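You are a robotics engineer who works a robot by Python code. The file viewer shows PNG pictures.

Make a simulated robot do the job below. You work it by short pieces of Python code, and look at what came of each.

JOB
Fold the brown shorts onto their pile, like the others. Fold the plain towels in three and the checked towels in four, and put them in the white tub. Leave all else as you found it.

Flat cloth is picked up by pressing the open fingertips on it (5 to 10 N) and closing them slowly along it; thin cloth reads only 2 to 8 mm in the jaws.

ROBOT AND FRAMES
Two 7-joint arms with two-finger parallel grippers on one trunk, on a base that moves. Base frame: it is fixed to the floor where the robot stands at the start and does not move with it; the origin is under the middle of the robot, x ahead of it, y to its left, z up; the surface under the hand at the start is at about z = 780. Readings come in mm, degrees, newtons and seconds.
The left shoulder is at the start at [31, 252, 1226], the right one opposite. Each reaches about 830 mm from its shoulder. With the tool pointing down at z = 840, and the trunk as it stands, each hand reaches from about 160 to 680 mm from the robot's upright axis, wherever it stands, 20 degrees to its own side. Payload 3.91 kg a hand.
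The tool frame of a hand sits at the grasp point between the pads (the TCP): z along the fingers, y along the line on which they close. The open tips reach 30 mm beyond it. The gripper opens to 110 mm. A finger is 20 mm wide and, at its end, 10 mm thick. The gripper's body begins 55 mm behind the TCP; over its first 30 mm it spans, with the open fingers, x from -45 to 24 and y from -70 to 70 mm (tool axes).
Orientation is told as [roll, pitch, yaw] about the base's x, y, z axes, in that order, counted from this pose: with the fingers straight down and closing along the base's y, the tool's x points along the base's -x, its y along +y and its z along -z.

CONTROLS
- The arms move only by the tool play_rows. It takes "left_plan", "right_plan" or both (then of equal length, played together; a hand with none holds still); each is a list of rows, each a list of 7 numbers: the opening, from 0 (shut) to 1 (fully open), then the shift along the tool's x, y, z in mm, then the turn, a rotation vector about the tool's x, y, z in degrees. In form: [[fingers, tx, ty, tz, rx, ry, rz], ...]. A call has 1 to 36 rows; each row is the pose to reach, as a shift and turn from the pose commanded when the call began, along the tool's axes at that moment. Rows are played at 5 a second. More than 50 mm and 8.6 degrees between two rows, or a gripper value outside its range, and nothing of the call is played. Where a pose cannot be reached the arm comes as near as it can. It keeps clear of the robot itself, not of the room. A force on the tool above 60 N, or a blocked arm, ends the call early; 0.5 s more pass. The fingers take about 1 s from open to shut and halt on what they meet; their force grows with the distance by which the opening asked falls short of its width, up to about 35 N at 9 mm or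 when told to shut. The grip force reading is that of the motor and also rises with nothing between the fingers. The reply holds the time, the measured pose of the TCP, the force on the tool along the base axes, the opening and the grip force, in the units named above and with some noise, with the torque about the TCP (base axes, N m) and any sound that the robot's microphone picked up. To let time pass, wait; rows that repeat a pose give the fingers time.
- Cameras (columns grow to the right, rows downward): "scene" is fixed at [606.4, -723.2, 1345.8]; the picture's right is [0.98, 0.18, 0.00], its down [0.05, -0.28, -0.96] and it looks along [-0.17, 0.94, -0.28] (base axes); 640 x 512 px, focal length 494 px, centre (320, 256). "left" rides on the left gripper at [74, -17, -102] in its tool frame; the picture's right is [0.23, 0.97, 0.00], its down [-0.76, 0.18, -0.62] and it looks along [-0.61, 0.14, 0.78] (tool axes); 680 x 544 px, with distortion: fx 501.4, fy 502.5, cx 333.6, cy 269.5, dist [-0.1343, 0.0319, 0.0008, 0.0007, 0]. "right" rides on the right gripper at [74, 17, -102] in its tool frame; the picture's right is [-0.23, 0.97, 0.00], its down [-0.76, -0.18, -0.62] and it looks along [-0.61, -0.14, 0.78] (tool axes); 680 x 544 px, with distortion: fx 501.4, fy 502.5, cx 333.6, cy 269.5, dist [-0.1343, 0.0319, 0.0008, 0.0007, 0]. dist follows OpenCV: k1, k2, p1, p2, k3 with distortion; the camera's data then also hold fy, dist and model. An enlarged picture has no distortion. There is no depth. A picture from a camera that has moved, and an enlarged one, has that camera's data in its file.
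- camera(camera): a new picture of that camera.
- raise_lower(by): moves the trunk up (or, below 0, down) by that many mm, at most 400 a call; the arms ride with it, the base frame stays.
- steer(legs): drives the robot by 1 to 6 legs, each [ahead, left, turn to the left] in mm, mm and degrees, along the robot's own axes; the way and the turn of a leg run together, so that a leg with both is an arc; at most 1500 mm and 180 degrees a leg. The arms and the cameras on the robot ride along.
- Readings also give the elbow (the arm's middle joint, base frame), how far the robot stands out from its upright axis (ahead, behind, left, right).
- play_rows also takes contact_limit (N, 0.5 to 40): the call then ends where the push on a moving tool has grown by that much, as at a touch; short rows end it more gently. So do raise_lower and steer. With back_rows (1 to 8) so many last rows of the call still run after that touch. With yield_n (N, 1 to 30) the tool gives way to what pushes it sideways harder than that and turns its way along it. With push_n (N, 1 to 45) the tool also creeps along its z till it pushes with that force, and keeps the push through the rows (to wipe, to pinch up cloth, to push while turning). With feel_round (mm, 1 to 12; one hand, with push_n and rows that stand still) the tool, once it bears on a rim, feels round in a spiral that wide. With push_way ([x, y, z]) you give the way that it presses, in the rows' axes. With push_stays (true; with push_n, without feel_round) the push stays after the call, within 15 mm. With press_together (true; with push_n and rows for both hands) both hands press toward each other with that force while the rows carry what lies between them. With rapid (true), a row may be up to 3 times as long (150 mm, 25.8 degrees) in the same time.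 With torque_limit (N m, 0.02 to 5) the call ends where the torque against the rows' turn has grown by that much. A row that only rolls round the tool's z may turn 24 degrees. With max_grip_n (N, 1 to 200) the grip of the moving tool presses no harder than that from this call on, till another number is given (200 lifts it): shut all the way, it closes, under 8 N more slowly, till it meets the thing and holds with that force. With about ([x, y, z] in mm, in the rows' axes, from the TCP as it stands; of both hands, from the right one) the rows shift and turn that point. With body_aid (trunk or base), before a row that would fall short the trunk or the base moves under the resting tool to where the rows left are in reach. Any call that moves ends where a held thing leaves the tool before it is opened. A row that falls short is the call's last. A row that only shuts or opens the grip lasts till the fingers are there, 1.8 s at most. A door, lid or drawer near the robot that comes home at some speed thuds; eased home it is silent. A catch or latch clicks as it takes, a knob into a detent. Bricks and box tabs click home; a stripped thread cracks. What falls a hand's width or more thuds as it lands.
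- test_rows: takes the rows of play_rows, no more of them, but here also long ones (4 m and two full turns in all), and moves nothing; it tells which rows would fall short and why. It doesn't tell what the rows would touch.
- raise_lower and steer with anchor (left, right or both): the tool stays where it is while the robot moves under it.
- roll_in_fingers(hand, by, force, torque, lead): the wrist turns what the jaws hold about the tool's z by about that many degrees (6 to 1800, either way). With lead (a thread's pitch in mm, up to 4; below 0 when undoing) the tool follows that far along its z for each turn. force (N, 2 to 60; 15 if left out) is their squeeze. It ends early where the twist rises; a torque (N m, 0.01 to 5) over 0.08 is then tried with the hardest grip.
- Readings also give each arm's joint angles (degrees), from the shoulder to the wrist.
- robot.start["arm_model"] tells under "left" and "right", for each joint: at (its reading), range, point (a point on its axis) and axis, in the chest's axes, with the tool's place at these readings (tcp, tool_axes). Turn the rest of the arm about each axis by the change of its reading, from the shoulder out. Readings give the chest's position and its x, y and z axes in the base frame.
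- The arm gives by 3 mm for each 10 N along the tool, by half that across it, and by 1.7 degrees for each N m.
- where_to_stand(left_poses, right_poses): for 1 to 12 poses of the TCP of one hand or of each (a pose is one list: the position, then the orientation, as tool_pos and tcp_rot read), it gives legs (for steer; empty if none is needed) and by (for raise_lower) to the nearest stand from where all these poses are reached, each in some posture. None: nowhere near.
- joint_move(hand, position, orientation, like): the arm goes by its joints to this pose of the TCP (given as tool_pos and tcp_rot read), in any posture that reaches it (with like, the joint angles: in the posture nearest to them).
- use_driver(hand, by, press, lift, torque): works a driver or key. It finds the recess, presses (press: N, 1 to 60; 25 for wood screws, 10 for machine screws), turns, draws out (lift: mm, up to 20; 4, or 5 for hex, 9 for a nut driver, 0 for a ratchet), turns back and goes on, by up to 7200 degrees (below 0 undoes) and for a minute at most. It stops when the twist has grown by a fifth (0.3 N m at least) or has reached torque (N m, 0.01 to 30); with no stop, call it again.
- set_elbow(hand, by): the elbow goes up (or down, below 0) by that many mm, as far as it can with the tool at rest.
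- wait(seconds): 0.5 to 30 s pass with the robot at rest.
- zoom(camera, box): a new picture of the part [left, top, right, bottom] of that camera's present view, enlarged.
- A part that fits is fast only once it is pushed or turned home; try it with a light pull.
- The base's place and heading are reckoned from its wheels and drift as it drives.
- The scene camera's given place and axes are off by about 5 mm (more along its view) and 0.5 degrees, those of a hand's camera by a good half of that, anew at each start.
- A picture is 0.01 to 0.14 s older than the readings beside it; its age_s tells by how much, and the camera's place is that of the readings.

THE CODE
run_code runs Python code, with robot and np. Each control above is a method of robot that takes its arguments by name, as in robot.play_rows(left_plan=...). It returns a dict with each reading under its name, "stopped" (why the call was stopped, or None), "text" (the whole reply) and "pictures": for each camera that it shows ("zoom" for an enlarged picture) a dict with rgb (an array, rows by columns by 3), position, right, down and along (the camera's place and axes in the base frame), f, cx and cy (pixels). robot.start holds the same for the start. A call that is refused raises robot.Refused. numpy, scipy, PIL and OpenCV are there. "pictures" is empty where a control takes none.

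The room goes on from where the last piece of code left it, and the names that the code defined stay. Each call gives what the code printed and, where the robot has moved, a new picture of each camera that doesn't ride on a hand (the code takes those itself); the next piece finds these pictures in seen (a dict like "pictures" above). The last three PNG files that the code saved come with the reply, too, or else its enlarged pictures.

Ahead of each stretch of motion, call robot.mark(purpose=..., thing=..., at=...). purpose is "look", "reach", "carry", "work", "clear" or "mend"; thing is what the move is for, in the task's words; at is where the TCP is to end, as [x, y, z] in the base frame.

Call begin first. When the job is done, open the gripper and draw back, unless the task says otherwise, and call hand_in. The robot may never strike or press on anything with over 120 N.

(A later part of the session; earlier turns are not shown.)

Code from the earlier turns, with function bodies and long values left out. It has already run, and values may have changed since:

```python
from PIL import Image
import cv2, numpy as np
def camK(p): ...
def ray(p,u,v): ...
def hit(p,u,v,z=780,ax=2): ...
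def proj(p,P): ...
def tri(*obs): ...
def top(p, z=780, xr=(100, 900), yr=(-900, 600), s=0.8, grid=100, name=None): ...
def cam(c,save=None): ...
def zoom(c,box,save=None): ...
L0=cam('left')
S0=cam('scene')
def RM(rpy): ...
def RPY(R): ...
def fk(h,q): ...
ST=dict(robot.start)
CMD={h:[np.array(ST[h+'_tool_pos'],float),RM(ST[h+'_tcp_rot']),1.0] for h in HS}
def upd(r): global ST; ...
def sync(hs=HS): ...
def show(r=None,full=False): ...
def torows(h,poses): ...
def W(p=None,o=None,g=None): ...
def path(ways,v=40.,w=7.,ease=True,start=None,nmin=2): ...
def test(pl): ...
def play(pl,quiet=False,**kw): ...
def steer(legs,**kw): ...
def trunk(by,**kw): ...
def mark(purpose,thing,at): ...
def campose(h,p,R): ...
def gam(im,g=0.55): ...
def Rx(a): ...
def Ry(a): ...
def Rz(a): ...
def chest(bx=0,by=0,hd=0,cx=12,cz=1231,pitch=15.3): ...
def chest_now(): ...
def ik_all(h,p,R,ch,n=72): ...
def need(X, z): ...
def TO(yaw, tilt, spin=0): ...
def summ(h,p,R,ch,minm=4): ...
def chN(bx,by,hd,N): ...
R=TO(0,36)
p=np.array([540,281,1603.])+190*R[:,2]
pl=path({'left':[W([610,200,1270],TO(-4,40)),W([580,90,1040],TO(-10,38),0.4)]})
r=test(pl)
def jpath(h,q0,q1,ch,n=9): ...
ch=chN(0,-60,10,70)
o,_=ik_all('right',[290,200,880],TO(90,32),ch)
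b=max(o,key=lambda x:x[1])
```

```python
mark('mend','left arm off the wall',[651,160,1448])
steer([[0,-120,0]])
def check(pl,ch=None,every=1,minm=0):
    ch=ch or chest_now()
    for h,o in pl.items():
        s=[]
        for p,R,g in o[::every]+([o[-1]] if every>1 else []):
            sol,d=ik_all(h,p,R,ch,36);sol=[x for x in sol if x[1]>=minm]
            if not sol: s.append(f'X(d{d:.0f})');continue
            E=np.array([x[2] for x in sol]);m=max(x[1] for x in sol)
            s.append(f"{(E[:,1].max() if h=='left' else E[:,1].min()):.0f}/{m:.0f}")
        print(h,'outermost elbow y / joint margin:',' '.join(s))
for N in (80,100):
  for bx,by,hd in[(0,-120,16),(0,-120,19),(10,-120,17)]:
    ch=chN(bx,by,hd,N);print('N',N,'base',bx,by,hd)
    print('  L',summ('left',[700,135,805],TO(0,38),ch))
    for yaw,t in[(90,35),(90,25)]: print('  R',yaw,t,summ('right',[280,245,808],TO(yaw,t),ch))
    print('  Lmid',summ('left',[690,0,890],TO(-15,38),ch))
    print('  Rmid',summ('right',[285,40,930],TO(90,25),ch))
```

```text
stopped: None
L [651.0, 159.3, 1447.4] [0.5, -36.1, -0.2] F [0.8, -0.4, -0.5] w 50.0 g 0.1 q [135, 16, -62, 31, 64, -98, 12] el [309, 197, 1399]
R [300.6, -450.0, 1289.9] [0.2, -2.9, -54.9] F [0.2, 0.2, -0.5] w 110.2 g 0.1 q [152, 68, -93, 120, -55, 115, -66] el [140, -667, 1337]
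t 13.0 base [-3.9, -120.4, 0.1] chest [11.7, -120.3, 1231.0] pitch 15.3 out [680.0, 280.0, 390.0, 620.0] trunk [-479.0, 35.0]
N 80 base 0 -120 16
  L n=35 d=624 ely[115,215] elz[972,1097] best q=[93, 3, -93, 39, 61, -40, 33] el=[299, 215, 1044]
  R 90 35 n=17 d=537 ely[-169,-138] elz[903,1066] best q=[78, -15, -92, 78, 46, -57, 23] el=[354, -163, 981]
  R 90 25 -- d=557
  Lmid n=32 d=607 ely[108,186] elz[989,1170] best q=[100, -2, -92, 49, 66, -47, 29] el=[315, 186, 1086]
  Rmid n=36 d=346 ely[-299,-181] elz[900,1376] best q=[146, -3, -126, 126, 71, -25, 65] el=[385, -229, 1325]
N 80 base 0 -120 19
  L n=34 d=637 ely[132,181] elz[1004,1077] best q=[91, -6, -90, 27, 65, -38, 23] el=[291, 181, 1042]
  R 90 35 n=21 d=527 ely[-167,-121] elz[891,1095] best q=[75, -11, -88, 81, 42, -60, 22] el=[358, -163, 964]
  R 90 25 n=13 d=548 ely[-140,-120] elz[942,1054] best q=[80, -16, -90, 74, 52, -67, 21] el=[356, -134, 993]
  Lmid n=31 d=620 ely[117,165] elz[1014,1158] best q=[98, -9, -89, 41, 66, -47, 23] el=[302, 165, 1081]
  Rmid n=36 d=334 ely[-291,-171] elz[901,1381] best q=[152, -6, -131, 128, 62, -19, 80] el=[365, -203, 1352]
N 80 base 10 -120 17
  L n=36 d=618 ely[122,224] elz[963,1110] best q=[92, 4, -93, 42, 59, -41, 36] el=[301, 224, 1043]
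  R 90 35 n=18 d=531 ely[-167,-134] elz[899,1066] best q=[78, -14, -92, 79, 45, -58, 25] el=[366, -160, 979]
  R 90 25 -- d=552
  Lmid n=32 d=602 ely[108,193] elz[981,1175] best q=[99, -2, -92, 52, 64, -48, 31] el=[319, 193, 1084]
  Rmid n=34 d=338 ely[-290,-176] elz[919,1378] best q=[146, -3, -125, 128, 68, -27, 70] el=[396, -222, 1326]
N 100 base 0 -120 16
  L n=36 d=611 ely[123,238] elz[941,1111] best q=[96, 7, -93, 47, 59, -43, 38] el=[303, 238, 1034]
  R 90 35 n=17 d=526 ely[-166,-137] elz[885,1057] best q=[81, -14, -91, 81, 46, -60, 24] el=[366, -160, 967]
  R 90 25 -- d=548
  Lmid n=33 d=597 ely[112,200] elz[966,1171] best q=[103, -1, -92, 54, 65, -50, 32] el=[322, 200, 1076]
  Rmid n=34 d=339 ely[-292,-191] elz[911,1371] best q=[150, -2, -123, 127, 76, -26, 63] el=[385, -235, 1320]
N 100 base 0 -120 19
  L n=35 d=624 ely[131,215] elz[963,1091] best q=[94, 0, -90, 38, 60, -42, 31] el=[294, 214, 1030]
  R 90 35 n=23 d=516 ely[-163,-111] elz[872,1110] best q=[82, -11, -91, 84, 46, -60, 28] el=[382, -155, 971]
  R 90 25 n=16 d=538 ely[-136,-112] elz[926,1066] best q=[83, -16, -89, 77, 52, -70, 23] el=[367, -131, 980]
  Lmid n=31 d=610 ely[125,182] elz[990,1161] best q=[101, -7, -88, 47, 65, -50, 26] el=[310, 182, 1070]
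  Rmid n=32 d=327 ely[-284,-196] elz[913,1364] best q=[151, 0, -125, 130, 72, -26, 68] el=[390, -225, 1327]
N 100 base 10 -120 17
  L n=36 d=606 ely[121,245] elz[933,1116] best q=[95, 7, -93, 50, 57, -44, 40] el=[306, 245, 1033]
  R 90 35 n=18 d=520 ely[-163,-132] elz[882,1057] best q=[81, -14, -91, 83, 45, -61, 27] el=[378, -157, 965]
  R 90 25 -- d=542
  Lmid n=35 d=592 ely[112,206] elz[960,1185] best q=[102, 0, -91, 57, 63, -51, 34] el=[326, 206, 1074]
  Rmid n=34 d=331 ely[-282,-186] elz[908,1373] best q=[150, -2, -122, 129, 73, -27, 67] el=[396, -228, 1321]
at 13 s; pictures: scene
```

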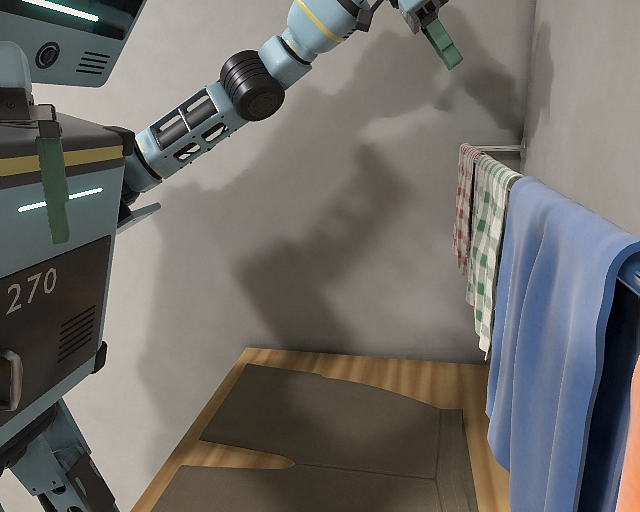

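```python
R2=cam('right','r.png');top(R2,z=780,xr=(0,900),yr=(-1300,-300),s=0.9,name='tr.png')
pl=path({'left':[W([635,30,1290],TO(-14,42)),W([650,-130,1020],TO(-15,38),0.4)]})
check(pl);r=test(pl)
```

```text
left outermost elbow y / joint margin: 223/27 248/30 266/33 275/36 278/38 276/40 269/44 260/46 248/46 234/46 218/43 200/40 180/36 163/33 153/32
TEST 15 rows: every row is in reach
at 13 s; pictures: scene, r.png, tr.png
```

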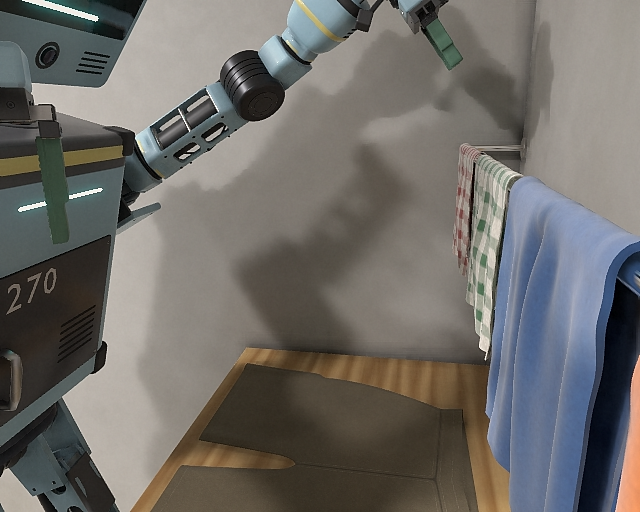

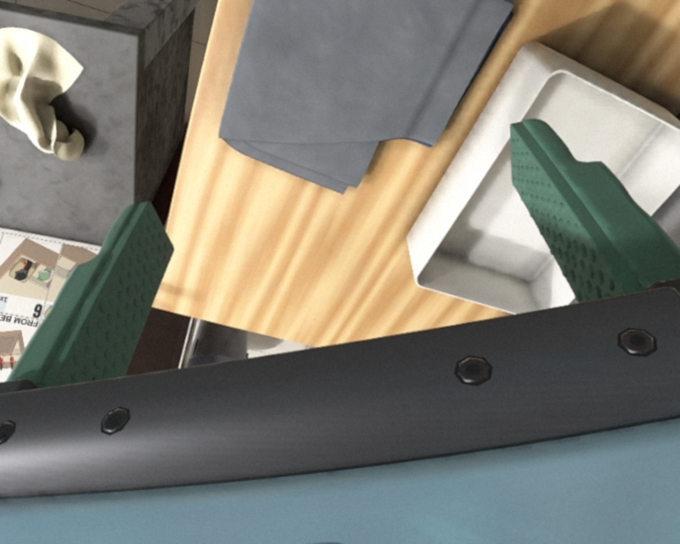

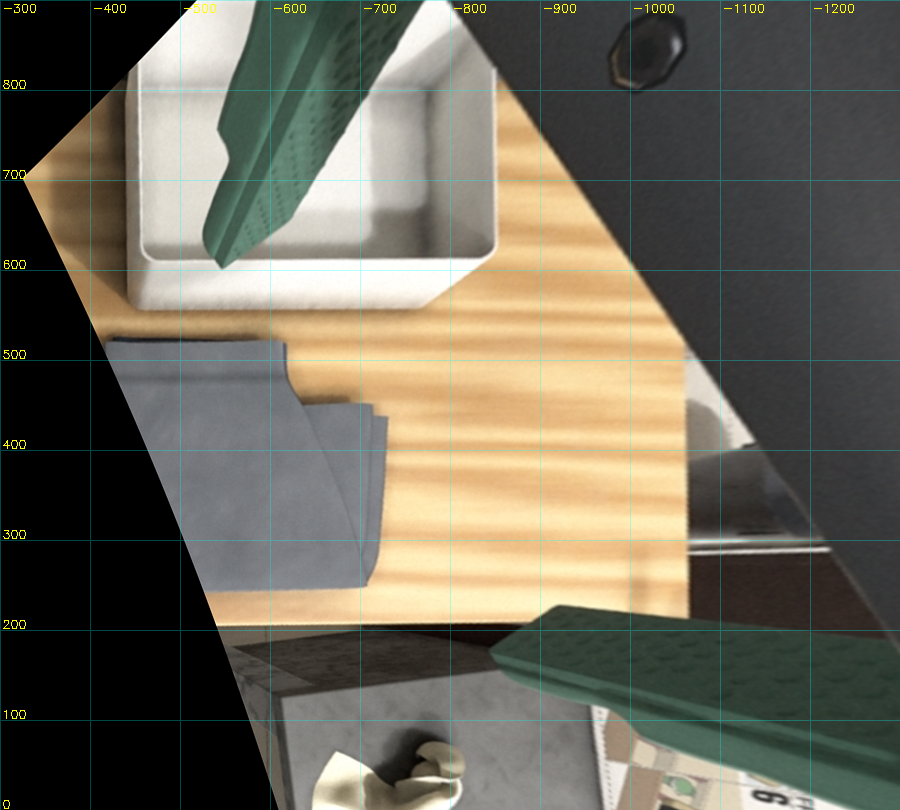

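```python
mark('reach','brown shorts',[700,135,830])
play(pl)
L1=cam('left','l.png')
```

```text
stopped: None
L [649.5, -129.1, 1020.2] [-0.3, -37.9, -14.7] F [0.9, -0.6, -0.5] w 43.9 g 0.0 q [90, 8, -75, 70, 44, -69, 48] el [355, 149, 1146]
R [300.4, -449.2, 1290.2] [0.2, -2.9, -54.9] F [0.0, 0.5, -0.3] w 110.2 g 0.1 q [152, 68, -93, 120, -55, 115, -66] el [140, -668, 1337]
t 16.5 base [-3.9, -120.6, 0.1] chest [11.9, -119.9, 1230.8] pitch 15.4 out [680.0, 280.0, 340.0, 610.0] trunk [-479.0, 35.0]
at 16 s; pictures: scene, l.png
```

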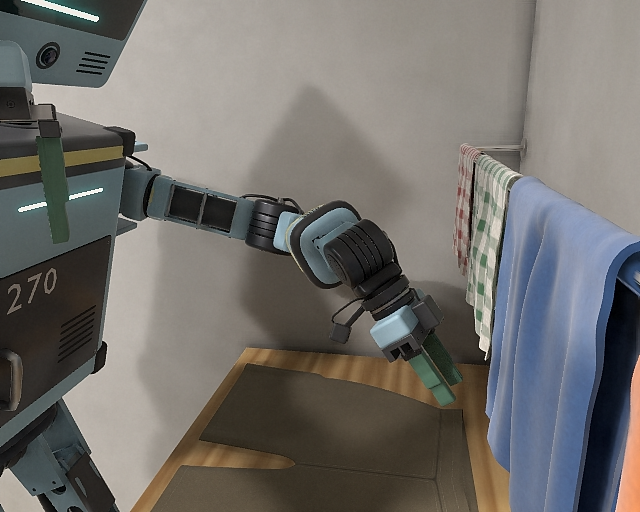

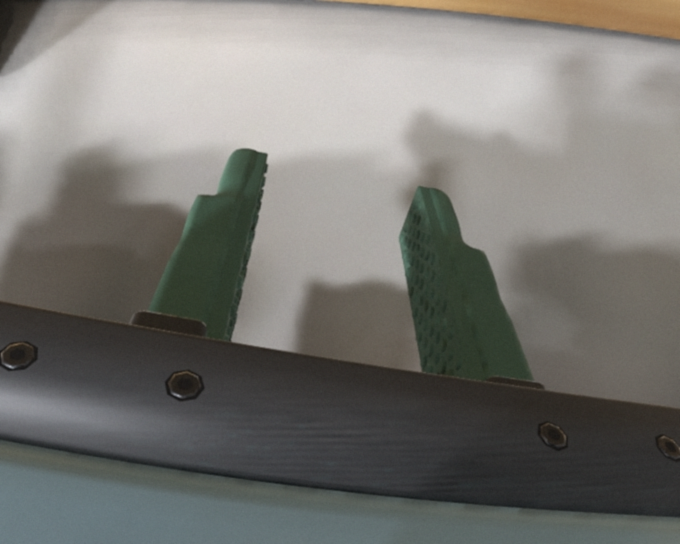

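```python
trunk(-95)
print(summ('left',np.array([-4,-120,0])+Rz(np.radians(18))@(np.array(ST['left_tool_pos'])-[-4,-120,0]),Rz(np.radians(18))@RM(ST['left_tcp_rot']),chest(-4,-120,18,ST['chest position'][0]+4,ST['chest position'][2],np.degrees(np.arcsin(-ST['chest axes'][0][2])))))
```

```text
stopped: None
L [650.0, -129.2, 926.5] [0.0, -37.7, -15.2] F [0.6, -0.4, -0.8] w 43.9 g 0.0 q [84, 1, -46, 81, 21, -87, 33] el [354, 115, 951]
R [311.8, -448.2, 1179.4] [-2.3, -1.1, -54.7] F [-0.2, 0.5, -0.4] w 110.2 g 0.1 q [170, 69, -98, 123, -50, 115, -64] el [163, -671, 1233]
t 18.2 base [-3.9, -120.6, 0.1] chest [49.4, -119.5, 1129.6] pitch 28.2 out [680.0, 300.0, 320.0, 620.0] trunk [-384.0, 130.0]
n=35 d=526 ely[106,285] elz[913,1244] best q=[115, 13, -92, 81, 54, -65, 62] el=[287, 285, 1098]
at 18 s; pictures: scene
```

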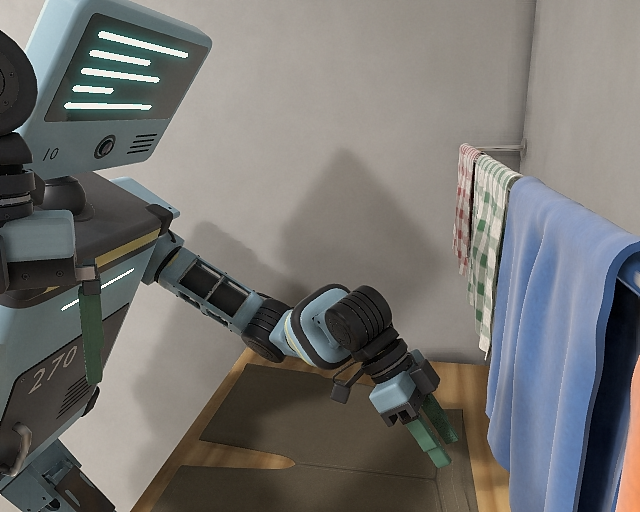

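```python
def chB(bx,by,hd): return chest(bx,by,hd,53.3,1129.6,28.2)
for hd in (16,18,20):
    ch=chB(-4,-120,hd);print(hd)
    print('  L',summ('left',[700,135,805],TO(0,38),ch))
    for yaw,t in[(90,35),(90,25)]: print('  R',yaw,t,summ('right',[280,245,808],TO(yaw,t),ch))
steer([[0,0,18]])
ch=chest_now()
P=[330,60,930];Rr=TO(90,32)
print(summ('right',P,Rr,ch))
o,_=ik_all('right',P,Rr,ch);b=max(o,key=lambda x:x[1]);jpath('right',ST['right_joint angles'],b[0],ch)
```

```text
16
  L n=36 d=611 ely[120,238] elz[938,1107] best q=[102, 6, -92, 47, 58, -44, 37] el=[302, 238, 1029]
  R 90 35 n=18 d=524 ely[-165,-134] elz[887,1066] best q=[86, -14, -88, 81, 45, -62, 22] el=[360, -162, 954]
  R 90 25 -- d=546
18
  L n=35 d=620 ely[130,223] elz[952,1093] best q=[102, 2, -89, 41, 59, -44, 33] el=[296, 223, 1026]
  R 90 35 n=21 d=518 ely[-163,-119] elz[874,1095] best q=[87, -12, -88, 83, 45, -62, 25] el=[371, -159, 956]
  R 90 25 n=14 d=540 ely[-136,-118] elz[930,1050] best q=[92, -17, -90, 77, 55, -68, 23] el=[367, -131, 985]
20
  L n=33 d=629 ely[136,205] elz[970,1078] best q=[101, -3, -87, 35, 60, -43, 28] el=[290, 204, 1024]
  R 90 35 n=25 d=511 ely[-161,-103] elz[863,1123] best q=[88, -10, -89, 85, 45, -62, 28] el=[382, -155, 959]
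  R 90 25 n=17 d=533 ely[-134,-106] elz[914,1078] best q=[93, -15, -91, 79, 55, -68, 26] el=[378, -128, 988]
stopped: None
L [621.4, 71.0, 925.6] [0.0, -37.7, 2.8] F [0.6, -0.7, -0.8] w 43.9 g 0.1 q [84, 1, -46, 81, 21, -87, 33] el [265, 213, 951]
R [398.7, -335.9, 1178.6] [-2.4, -1.0, -36.8] F [0.1, 0.5, -0.1] w 110.2 g 0.1 q [170, 69, -98, 123, -51, 115, -64] el [325, -594, 1233]
t 19.7 base [-2.2, -117.7, 17.9] chest [47.0, -104.7, 1129.7] pitch 28.2 out [680.0, 300.0, 320.0, 620.0] trunk [-384.0, 130.0]
n=34 d=354 ely[-314,-213] elz[868,1346] best q=[145, 10, -120, 124, 70, -32, 55] el=[439, -276, 1258]
  tcp [ 399. -336. 1179.] z [-0.01, -0.05, -1.0] el [ 325. -594. 1233.] wr [ 401. -328. 1368.]
  tcp [ 359. -249. 1168.] z [-0.27, 0.14, -0.95] el [ 348. -564. 1257.] wr [ 411. -276. 1349.]
  tcp [ 314. -170. 1171.] z [-0.53, 0.3, -0.79] el [ 369. -528. 1275.] wr [ 415. -227. 1322.]
  tcp [ 283.  -96. 1181.] z [-0.69, 0.45, -0.57] el [ 389. -489. 1288.] wr [ 414. -182. 1290.]
  tcp [ 274.  -25. 1182.] z [-0.7, 0.61, -0.38] el [ 405. -447. 1296.] wr [ 407. -141. 1254.]
  tcp [ 285.   38. 1157.] z [-0.57, 0.76, -0.3] el [ 417. -403. 1298.] wr [ 394. -107. 1215.]
  tcp [ 306.   81. 1099.] z [-0.37, 0.84, -0.39] el [ 426. -358. 1295.] wr [ 377.  -78. 1174.]
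  tcp [ 324.   91. 1016.] z [-0.17, 0.78, -0.61] el [ 429. -312. 1288.] wr [ 355.  -56. 1132.]
  tcp [330.  60. 930.] z [0.0, 0.53, -0.85] el [ 428. -267. 1277.] wr [ 330.  -41. 1091.]
at 20 s; pictures: scene
```

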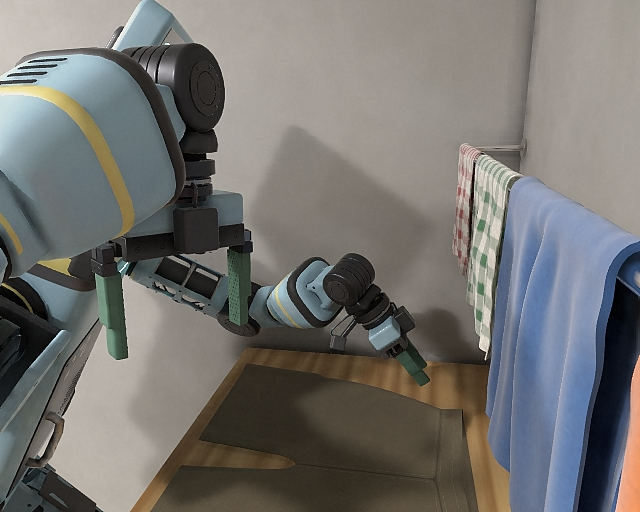

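```python
R3=cam('right','r.png');L2=cam('left','l.png')
ch=chest_now()
for P,Rr in[([470,-150,930],TO(45,25)),([450,-60,900],TO(70,32))]:
    o,_=ik_all('right',P,Rr,ch);o=[x for x in o if x[0][5]<0 and x[0][2]<0];b=min(o,key=lambda x:abs(x[2][2]-1080));print(b[0]);jpath('right',ST['right_joint angles'],b[0],ch)
```

```text
[108.8  54.8 -83.4 134.8  65.3 -78.   54.2]
  tcp [ 399. -336. 1179.] z [-0.01, -0.05, -1.0] el [ 325. -594. 1233.] wr [ 401. -328. 1368.]
  tcp [ 363. -243. 1167.] z [-0.28, 0.33, -0.9] el [ 343. -584. 1227.] wr [ 416. -305. 1338.]
  tcp [ 335. -165. 1191.] z [-0.49, 0.63, -0.6] el [ 360. -573. 1217.] wr [ 428. -285. 1306.]
  tcp [ 342. -106. 1230.] z [-0.49, 0.84, -0.22] el [ 376. -562. 1203.] wr [ 436. -267. 1271.]
  tcp [ 391.  -67. 1248.] z [-0.25, 0.97, 0.06] el [ 391. -551. 1186.] wr [ 439. -251. 1236.]
  tcp [ 460.  -48. 1217.] z [0.11, 0.99, 0.08] el [ 404. -541. 1165.] wr [ 438. -237. 1201.]
  tcp [ 511.  -54. 1133.] z [0.4, 0.9, -0.18] el [ 414. -532. 1142.] wr [ 434. -225. 1167.]
  tcp [ 515.  -89. 1024.] z [0.47, 0.66, -0.58] el [ 421. -523. 1116.] wr [ 425. -215. 1134.]
  tcp [ 470. -150.  930.] z [0.3, 0.3, -0.91] el [ 424. -515. 1088.] wr [ 413. -207. 1102.]
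[111.4  44.3 -94.1 128.   61.5 -59.6  38.1]
  tcp [ 399. -336. 1179.] z [-0.01, -0.05, -1.0] el [ 325. -594. 1233.] wr [ 401. -328. 1368.]
  tcp [ 367. -247. 1163.] z [-0.29, 0.27, -0.92] el [ 346. -579. 1231.] wr [ 421. -299. 1337.]
  tcp [ 339. -168. 1177.] z [-0.52, 0.54, -0.66] el [ 367. -562. 1225.] wr [ 437. -272. 1302.]
  tcp [ 339. -102. 1203.] z [-0.57, 0.76, -0.32] el [ 388. -545. 1213.] wr [ 448. -246. 1264.]
  tcp [ 376.  -50. 1215.] z [-0.41, 0.91, -0.04] el [ 407. -528. 1196.] wr [ 453. -223. 1223.]
  tcp [ 432.  -14. 1185.] z [-0.11, 0.99, 0.02] el [ 424. -510. 1175.] wr [ 452. -203. 1181.]
  tcp [ 478.    0. 1108.] z [0.17, 0.97, -0.17] el [ 437. -493. 1149.] wr [ 445. -184. 1140.]
  tcp [ 487.  -15. 1001.] z [0.28, 0.81, -0.52] el [ 447. -476. 1120.] wr [ 433. -168. 1099.]
  tcp [450. -60. 900.] z [0.18, 0.5, -0.85] el [ 452. -460. 1087.] wr [ 416. -155. 1061.]
at 20 s; pictures: r.png, l.png
```

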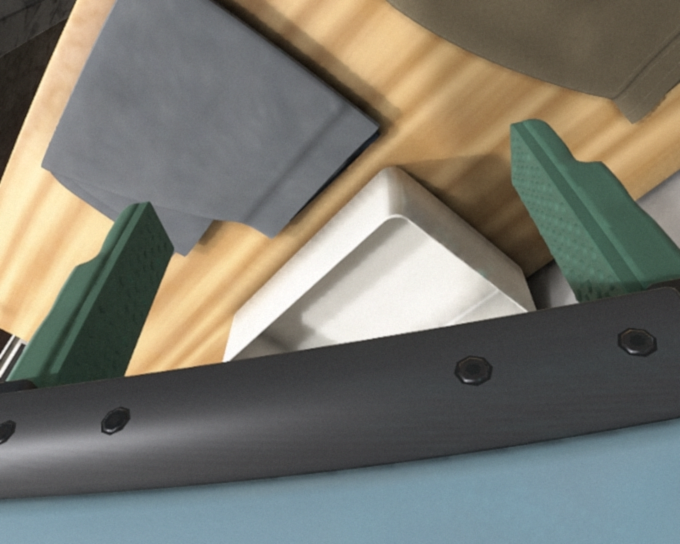

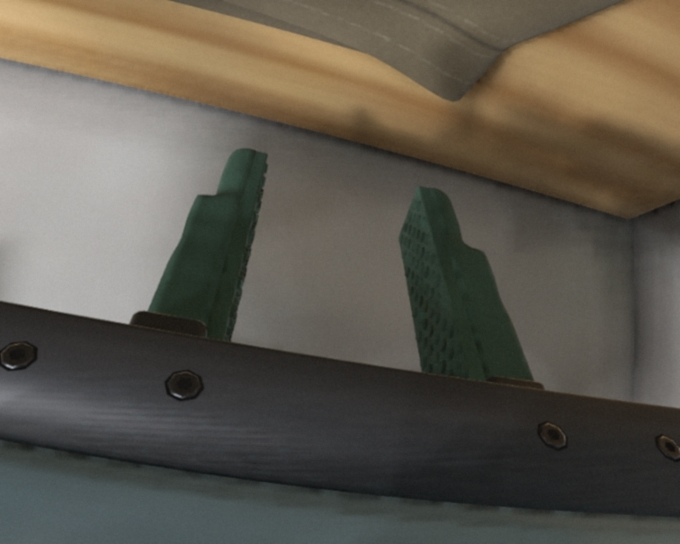

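```python
print('waist corner',tri((S0,463,409),(L2,457,100),(L0,222,82)),tri((L2,457,100),(L0,222,82)))
print('waist seam',tri((S0,441,409),(L2,503,51)),hit(L2,503,51,783))
print('table corner',hit(L2,634,219),hit(L0,346,166))
def jm(h,p,R,like=None):
    r=robot.joint_move(hand=h,position=[float(x) for x in p],orientation=RPY(R).tolist(),**({'like':[float(x) for x in like]} if like is not None else {}));upd(r)
    CMD[h][0]=np.array(p,float);CMD[h][1]=R
    if r.get('stopped'): sync([h])
    show(r);return r
mark('reach','brown shorts',[280,245,830])
try: jm('right',[440,-20,930],TO(75,32),[111,36,-94,124,62,-60,38])
except robot.Refused as e: print('refused',e)
```

```text
waist corner (array([731. , 156.2, 785.3]), [3.3, 6.3, 5.0]) (array([733.4, 156.8, 785. ]), [5.4, 5.4])
waist seam (array([687.7, 153.5, 783.1]), [3.1, 3.1]) [691.8 156.5 783. ]
table corner [830.  371.6 780. ] [827.4 377.9 780. ]
stopped: None
L [621.5, 71.6, 925.4] [0.0, -37.7, 2.8] F [0.7, 0.0, -0.7] w 43.9 g 0.0 q [84, 1, -46, 81, 21, -87, 33] el [264, 213, 951]
R [439.7, -19.3, 929.8] [-0.1, -32.1, 75.1] F [0.1, 0.5, -0.4] w 110.2 g 0.1 q [113, 38, -90, 124, 67, -63, 34] el [465, -421, 1094]
t 24.8 base [-2.1, -117.7, 18.0] chest [47.0, -104.3, 1130.1] pitch 28.2 out [680.0, 300.0, 320.0, 490.0] trunk [-384.0, 130.0]
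at 25 s; pictures: scene
```

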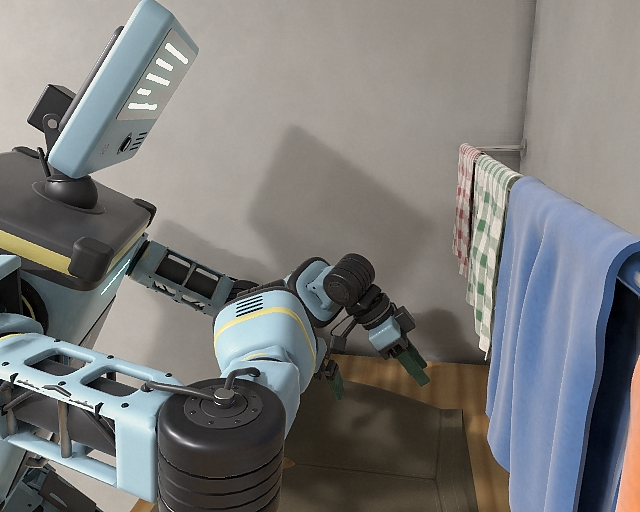

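```python
R4=cam('right','r.png')
pl=path({'left':[W([690,124,845],TO(0,38),0.45)],'right':[W([300,170,865],TO(90,38),0.45)]},v=35)
check(pl);r=test(pl)
pl2=path({'left':[W([690,124,845],TO(0,38),0.45),W([702,124,812])],'right':[W([300,170,865],TO(90,38),0.45),W([285,238,812])]},v=35)
r=test(pl2)
```

```text
left outermost elbow y / joint margin: 282/35 280/35 278/34 274/34 269/33 264/32 257/31 250/29 246/29
right outermost elbow y / joint margin: -411/20 -390/21 -363/22 -335/24 -309/27 -283/30 -257/31 -238/27 -229/25
TEST 9 rows: every row is in reach
TEST 12 rows: every row is in reach
at 25 s; pictures: scene, r.png
```

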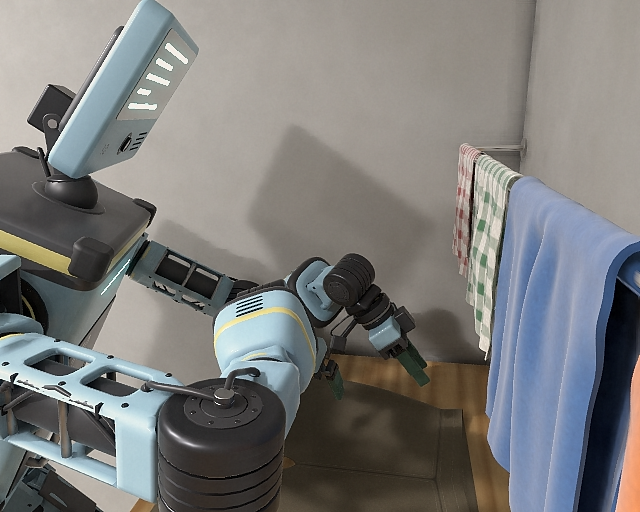

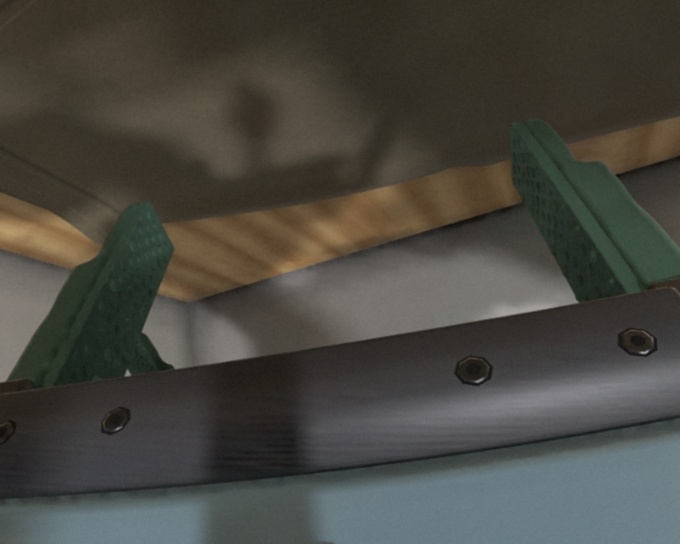

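```python
play(pl)
R5=cam('right');L3=cam('left')
Image.fromarray(np.hstack([gam(L3['rgb'],0.75),gam(R5['rgb'],0.75)])).save('lr.png')
a=top(L3,z=784,xr=(620,830),yr=(20,260),s=2.5,grid=20);b=top(R5,z=784,xr=(190,400),yr=(140,380),s=2.5,grid=20)
Image.fromarray(np.hstack([gam(a,.75),gam(b,.75)])).save('t.png')
```

```text
stopped: None
L [689.8, 124.8, 845.5] [-0.4, -37.8, 0.3] F [0.8, -0.3, -0.7] w 49.0 g 0.1 q [92, 2, -58, 52, 35, -61, 26] el [281, 223, 986]
R [299.7, 170.2, 864.8] [0.1, -37.7, 89.7] F [0.1, 0.5, -0.2] w 49.6 g 0.1 q [102, 2, -95, 106, 51, -58, 40] el [440, -220, 1027]
t 27.9 base [-2.1, -117.7, 18.0] chest [47.2, -104.5, 1129.3] pitch 28.2 out [770.0, 300.0, 320.0, 310.0] trunk [-384.0, 130.0]
at 28 s; pictures: scene, lr.png, t.png
```

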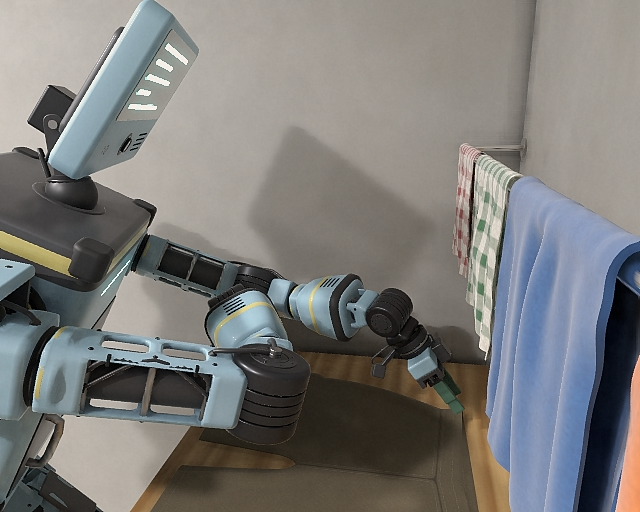

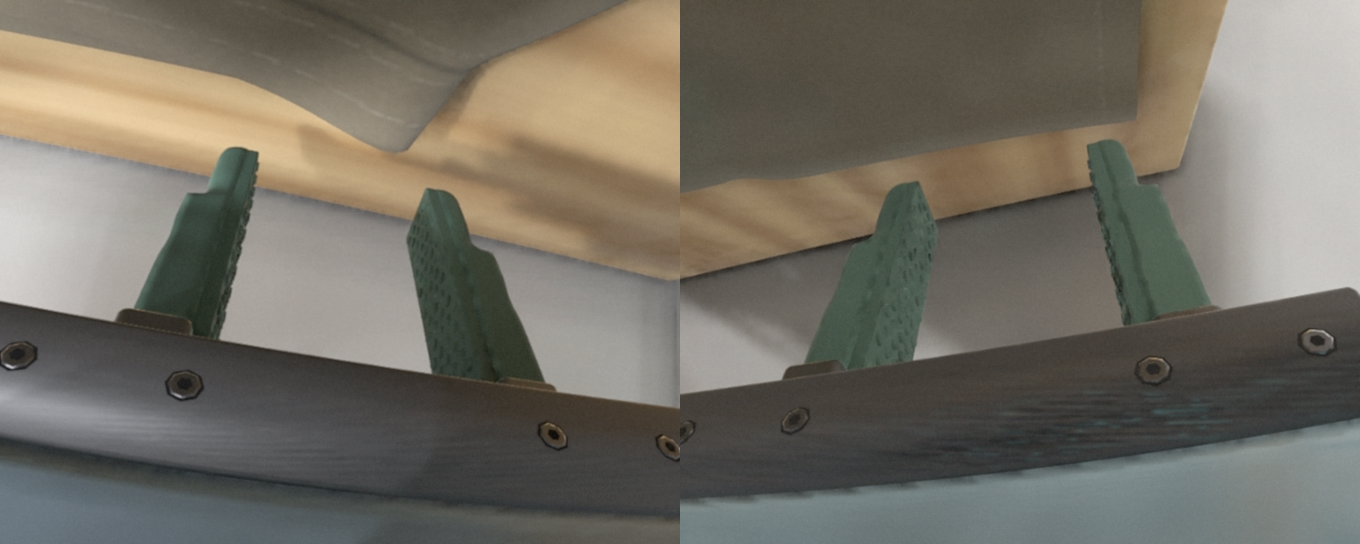

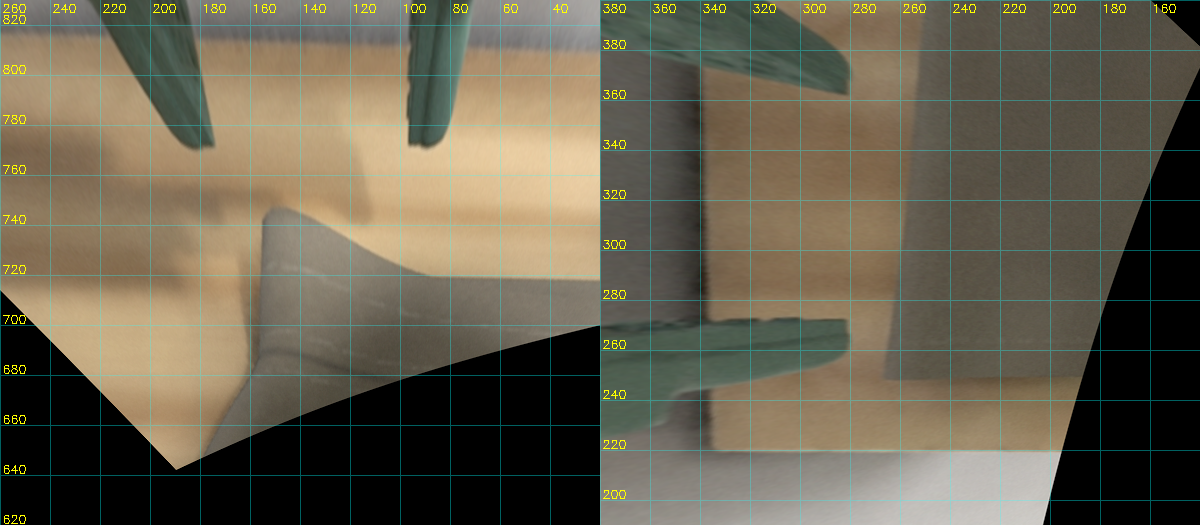

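```python
print(tri((L2,457,100),(L3,402,152)))
pl=path({'left':[W([696,124,820],TO(0,38))],'right':[W([292,225,835]),W([283,240,820],TO(90,38))][1:]},v=25)
play(pl,quiet=True)
def pinch(hs,tilt,g0,n_wait=4,n_close=8,force=7,shift=None):
    t=np.radians(tilt)
    pl={}
    for h in hs:
        p,R,_=CMD[h];s=np.array(shift[h],float) if shift and h in shift else np.zeros(3)
        pl[h]=[(p,R,g0)]*n_wait+[(p+s*(i+1)/n_close,R,g0*(1-(i+1)/n_close)) for i in range(n_close)]+[(p+s,R,0)]
    way=(CMD[hs[0]][1].T@np.array([0,0,-1.])).tolist()
    return play(pl,push_n=force,push_way=way)
mark('work','brown shorts',[696,124,810])
r=pinch(['left','right'],38,0.45)
print(r['text'][:600])
def both(name='lr.png',g=0.75):
    a=cam('left');b=cam('right');Image.fromarray(np.hstack([gam(a['rgb'],g),gam(b['rgb'],g)])).save(name);return a,b
L4,R6=both()
```

```text
(array([729.2, 149.7, 792.5]), [0.3, 0.3])
stopped: None
L [695.6, 123.0, 810.2] [-0.5, -38.1, 0.2] F [-2.8, -0.8, 7.7] w 7.8 g 4.4 q [99, 2, -80, 44, 51, -48, 33] el [291, 222, 1012]
R [282.5, 239.7, 810.4] [0.0, -38.4, 90.1] F [1.9, -0.4, 7.4] w 7.5 g 23.3 q [96, -10, -98, 86, 48, -52, 35] el [398, -162, 996]
t 38.0 base [-2.2, -117.6, 18.0] chest [46.1, -104.9, 1129.3] pitch 28.2 out [770.0, 300.0, 310.0, 320.0] trunk [-384.0, 130.0]
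clock: 38.0
left_tool_pos: [695.6, 123.0, 810.2]
left_tcp_rot: [-0.5, -38.1, 0.2]
left_force: [-2.8, -0.8, 7.7]
left_mean force: [-1.36, -1.09, 6.24]
left_ft_torque: [0.03, 0.03, 0.03]
left_width: 7.8
left_grasp_force: 4.4
left_joint angles: [98.6, 2.1, -80.5, 44.5, 50.9, -47.9, 32.6]
left_elbow: [291.0, 222.0, 1012.0]
right_tool_pos: [282.5, 239.7, 810.4]
right_tcp_rot: [0.0, -38.4, 90.1]
right_force: [1.9, -0.4, 7.4]
right_mean force: [1.51, -0.4, 6.31]
right_ft_torque: [0.07, -0.08, 0.05]
right_width: 7.5
right_grasp_force: 23.3
right_joint angles: [96.5, -10.2, -98.0, 86.3, 47.9, -51.7, 35
at 38 s; pictures: scene, lr.png
```

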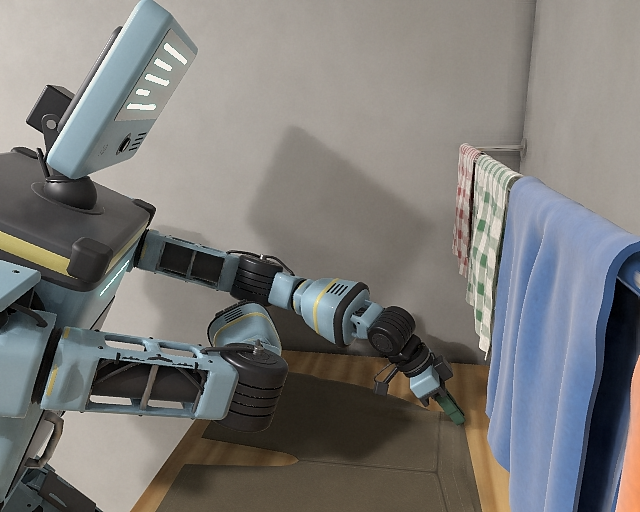

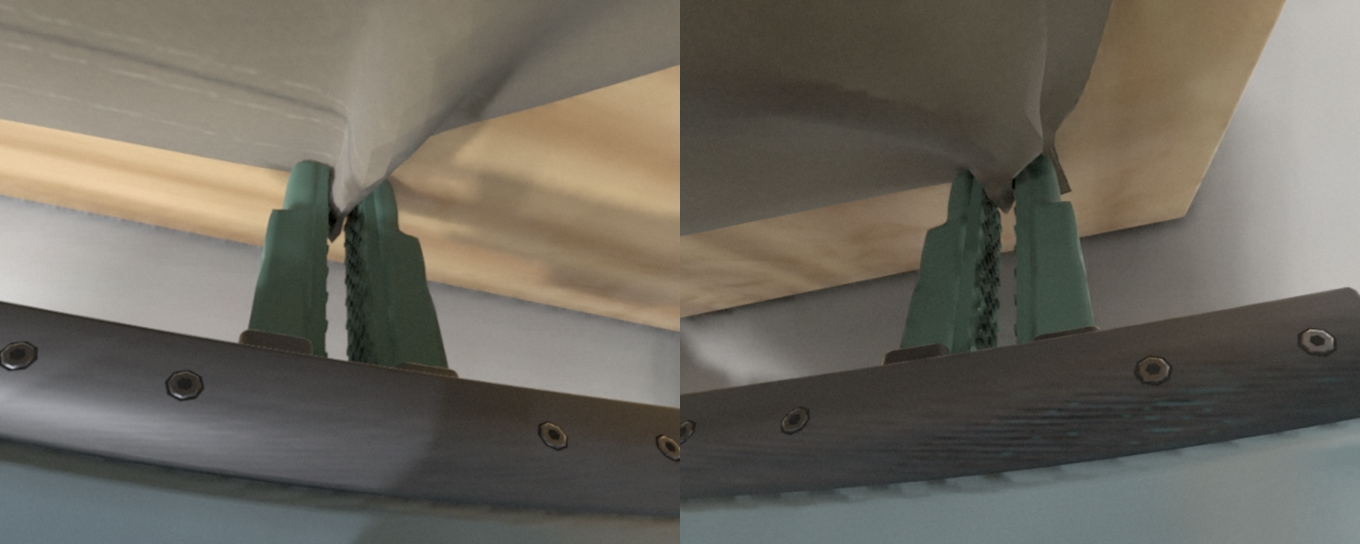

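```python
pl=path({'left':[W([696,108,835],TO(0,38),0),W([694,35,895],TO(-8,38),0)],'right':[W([285,218,840],TO(90,38),0),W([295,85,960],TO(90,34),0)]},v=25)
check(pl);r=test(pl)
ch2=chB(-20,-260,0)
for p,R in[([694,35,895],TO(-8,38)),([692,-35,925],TO(-10,38)),([696,-190,820],TO(-10,38)),([696,-190,820],Rx(np.radians(25))@TO(0,38))]: print('L',summ('left',p,R,ch2))
for p,R in[([295,85,960],TO(90,34)),([295,-35,1020],TO(90,30)),([290,-200,930],TO(90,28)),([283,-325,820],TO(90,25))]: print('R',summ('right',p,R,ch2))
```

```text
left outermost elbow y / joint margin: 225/25 225/25 223/25 220/24 217/24 214/23 211/23 208/22 205/21 202/21 201/21
right outermost elbow y / joint margin: -180/14 -186/16 -194/18 -203/20 -212/22 -221/25 -232/27 -244/27 -257/24 -269/21 -276/20
TEST 11 rows: every row is in reach
L n=45 d=536 ely[-95,199] elz[905,1208] best q=[108, 43, -86, 78, 63, -52, 34] el=[309, 199, 1074]
L n=38 d=528 ely[-83,172] elz[914,1224] best q=[113, 38, -89, 80, 62, -56, 41] el=[331, 172, 1094]
L n=35 d=574 ely[-103,46] elz[902,1150] best q=[104, 14, -93, 64, 49, -52, 55] el=[370, 46, 1038]
L n=32 d=605 ely[-117,-37] elz[930,1113] best q=[102, 0, -93, 50, 34, -74, 55] el=[371, -37, 1027]
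R -- d=548
R n=26 d=458 ely[-430,-381] elz[1010,1342] best q=[133, -9, -90, 100, 93, -57, 22] el=[365, -430, 1202]
R n=29 d=328 ely[-586,-482] elz[881,1338] best q=[152, 7, -122, 130, 82, -24, 36] el=[337, -525, 1292]
R n=16 d=286 ely[-714,-627] elz[882,1194] best q=[136, 24, -138, 138, 48, -30, 41] el=[356, -627, 1194]
at 38 s; pictures: scene
```

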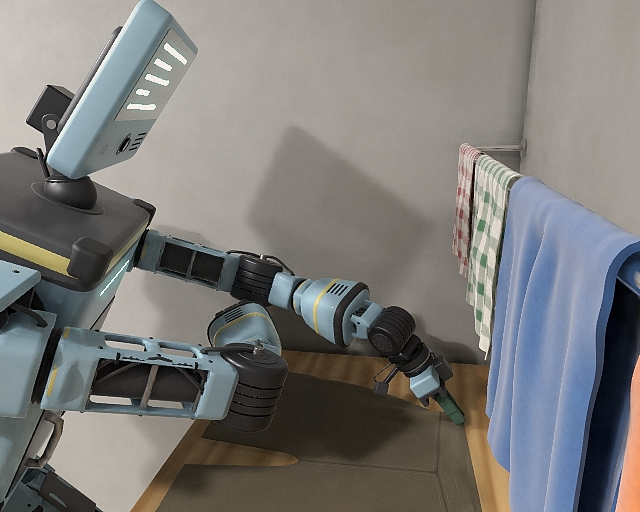

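```python
for P in ([305,20,985],[305,0,990],[315,0,985]):
  print(P)
  for c_ in (chest_now(),chB(-11,-189,9),chB(-20,-260,0)): print('   R',summ('right',P,TO(90,36),c_))
pl=path({'left':[W([696,108,835],TO(0,38),0),W([692,0,912],TO(-8,38),0)],'right':[W([286,218,840],TO(90,38),0),W([305,10,990],TO(90,36),0)]},v=28)
check(pl);r=test(pl)
```

```text
[305, 20, 985]
   R n=28 d=297 ely[-350,-283] elz[915,1341] best q=[157, 16, -120, 136, 67, -28, 64] el=[412, -322, 1315]
   R n=33 d=394 ely[-375,-280] elz[895,1347] best q=[125, 5, -92, 115, 75, -55, 36] el=[426, -375, 1158]
   R n=18 d=491 ely[-395,-378] elz[1047,1252] best q=[124, -15, -91, 91, 84, -53, 21] el=[362, -395, 1153]
[305, 0, 990]
   R n=26 d=281 ely[-371,-301] elz[923,1328] best q=[161, 18, -122, 139, 67, -25, 65] el=[402, -339, 1328]
   R n=31 d=378 ely[-394,-313] elz[912,1342] best q=[140, 7, -103, 119, 81, -40, 40] el=[409, -387, 1237]
   R n=23 d=475 ely[-413,-384] elz[1006,1290] best q=[121, -12, -88, 96, 81, -57, 21] el=[370, -413, 1139]
[315, 0, 985]
   R n=28 d=287 ely[-377,-291] elz[898,1326] best q=[161, 19, -124, 138, 66, -24, 63] el=[404, -341, 1326]
   R n=32 d=383 ely[-398,-301] elz[895,1338] best q=[140, 7, -104, 118, 81, -39, 38] el=[410, -389, 1235]
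   R n=23 d=480 ely[-415,-379] elz[984,1286] best q=[121, -12, -89, 94, 82, -56, 19] el=[370, -415, 1137]
left outermost elbow y / joint margin: 225/25 224/25 222/25 218/24 214/23 210/22 206/22 201/21 196/20 191/19 185/18 181/17 179/17
right outermost elbow y / joint margin: -180/14 -187/16 -198/19 -209/21 -221/24 -233/27 -248/28 -265/23 -284/19 -305/15 -328/11 -349/8 -360/7
TEST 13 rows: every row is in reach
at 38 s; pictures: scene
```

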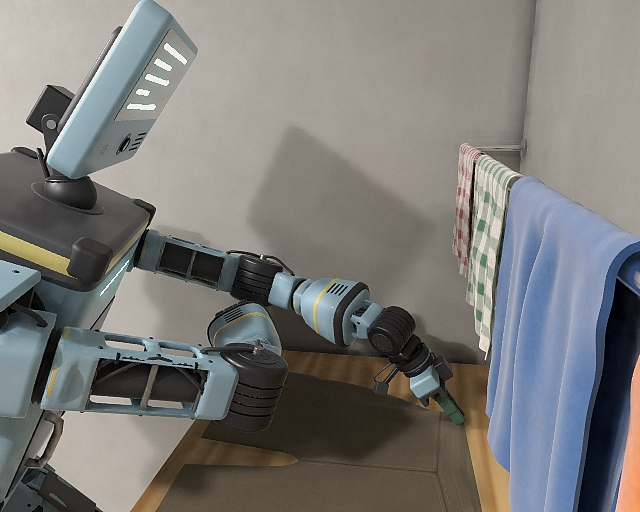

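```python
mark('work','brown shorts',[696,-190,820])
play(pl)
L5,R7=both()
```

```text
!! off left 4.9 0.6
stopped: None
L [692.5, 0.8, 907.2] [0.7, -37.9, -8.3] F [0.8, -0.2, -1.6] w 5.1 g 35.0 q [107, -7, -80, 49, 53, -59, 34] el [313, 175, 1059]
R [304.9, 11.4, 988.2] [-0.3, -35.7, 89.9] F [0.0, 0.5, -0.7] w 3.7 g 10.5 q [114, 26, -81, 137, 69, -71, 42] el [475, -352, 1098]
t 41.1 base [-2.1, -117.7, 18.0] chest [47.4, -104.5, 1128.9] pitch 28.3 out [720.0, 300.0, 310.0, 430.0] trunk [-384.0, 130.0]
at 42 s; pictures: scene, lr.png
```

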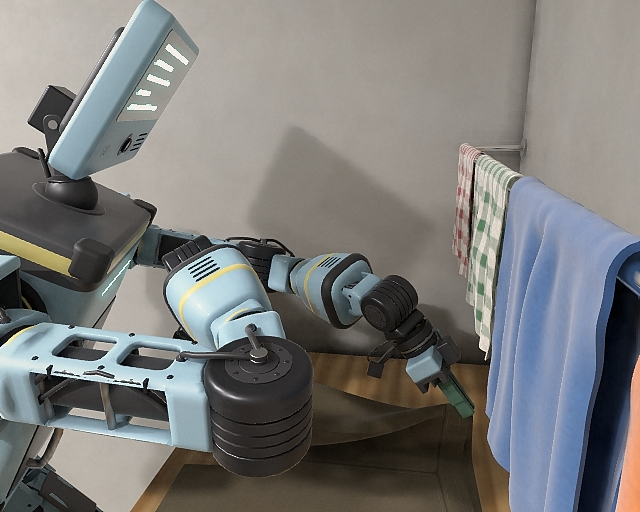

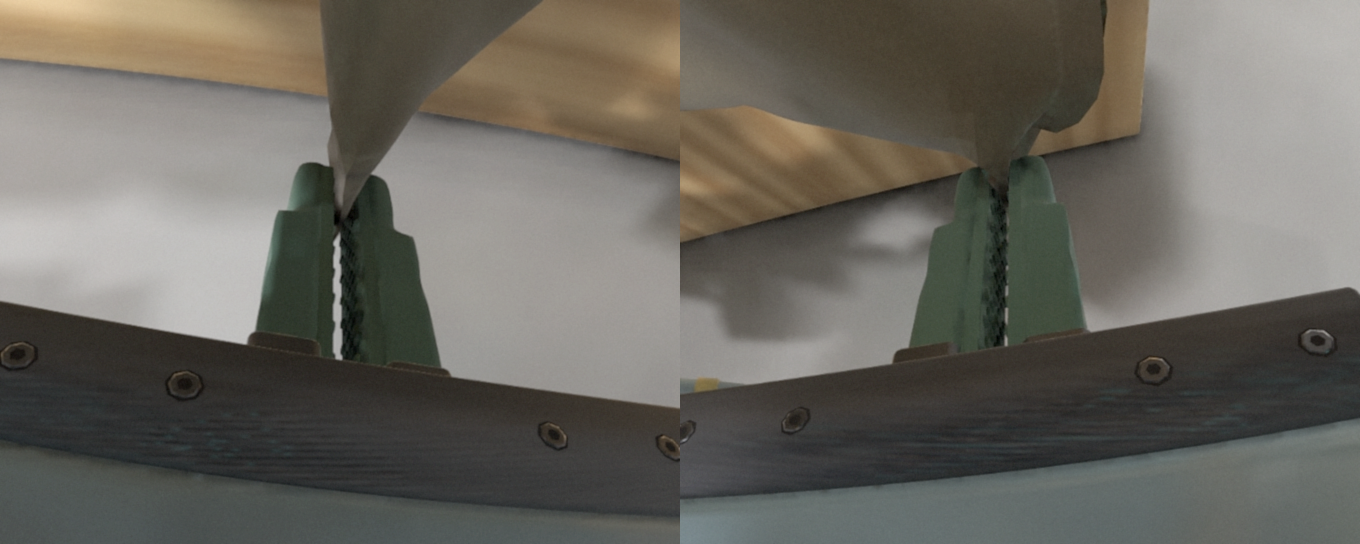

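```python
def leg_to(x,y,hd):
    bx,by,b=ST['robot x, y, heading'];th=np.radians(hd-b)
    v=Rz(-np.radians(b)-th/2)@np.array([x-bx,y-by,0])/np.sinc(th/2/np.pi)
    return [float(v[0]),float(v[1]),float(hd-b)]
lg=leg_to(-20,-260,0);print(lg)
steer([lg],anchor='both')
L6,R8=both()
```

```text
[-40.104967391001, -138.31597426883485, -18.0]
stopped: None
L [693.5, 0.2, 906.2] [0.6, -37.9, -8.4] F [-0.4, -0.7, -1.4] w 5.1 g 34.8 q [102, 40, -75, 79, 56, -60, 35] el [316, 180, 1051]
R [306.0, 11.8, 987.6] [0.0, -35.4, 89.6] F [0.8, 0.6, -0.7] w 3.7 g 10.1 q [114, -15, -83, 92, 76, -64, 19] el [363, -399, 1103]
t 46.2 base [-18.1, -262.9, 0.0] chest [32.2, -261.4, 1128.9] pitch 28.3 out [740.0, 300.0, 520.0, 320.0] trunk [-384.0, 130.0]
at 47 s; pictures: scene, lr.png
```

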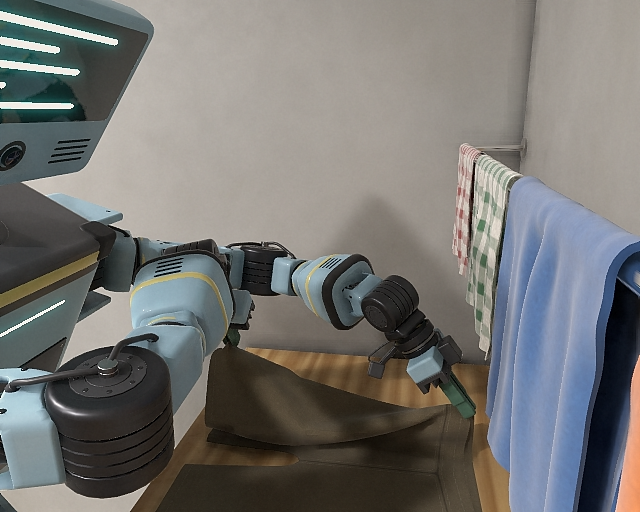

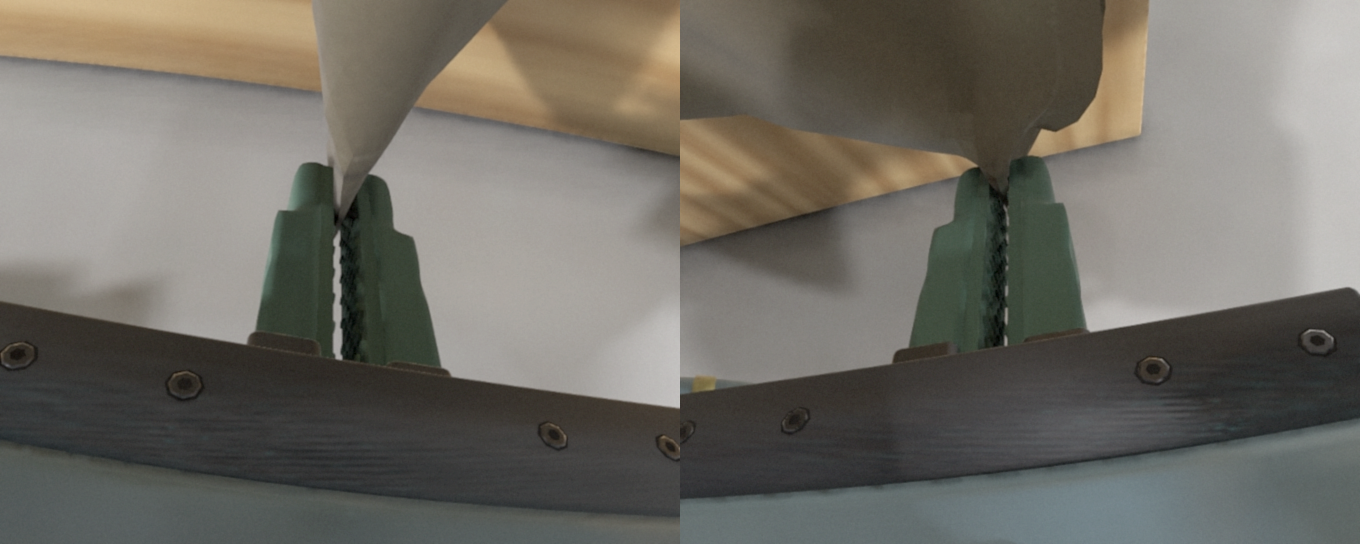

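```python
S=cam('scene');top(S,z=783,xr=(180,820),yr=(-260,300),s=1.3,grid=50,name='t.png')
print('before',hit(S0,294,463,783),hit(S0,436,478,783),hit(S0,181,466,783),hit(S0,200,439,783))
print('now',hit(S,297,461,783),hit(S,437,473,783),hit(S,185,464,783))
```

```text
before [438.4 -54.1 783. ] [668.9 -46.8 783. ] [257.2 -95.  783. ] [259.3 -23.9 783. ]
now [442.2 -48.4 783. ] [670.9 -34.9 783. ] [261.5 -89.3 783. ]
at 47 s; pictures: t.png
```

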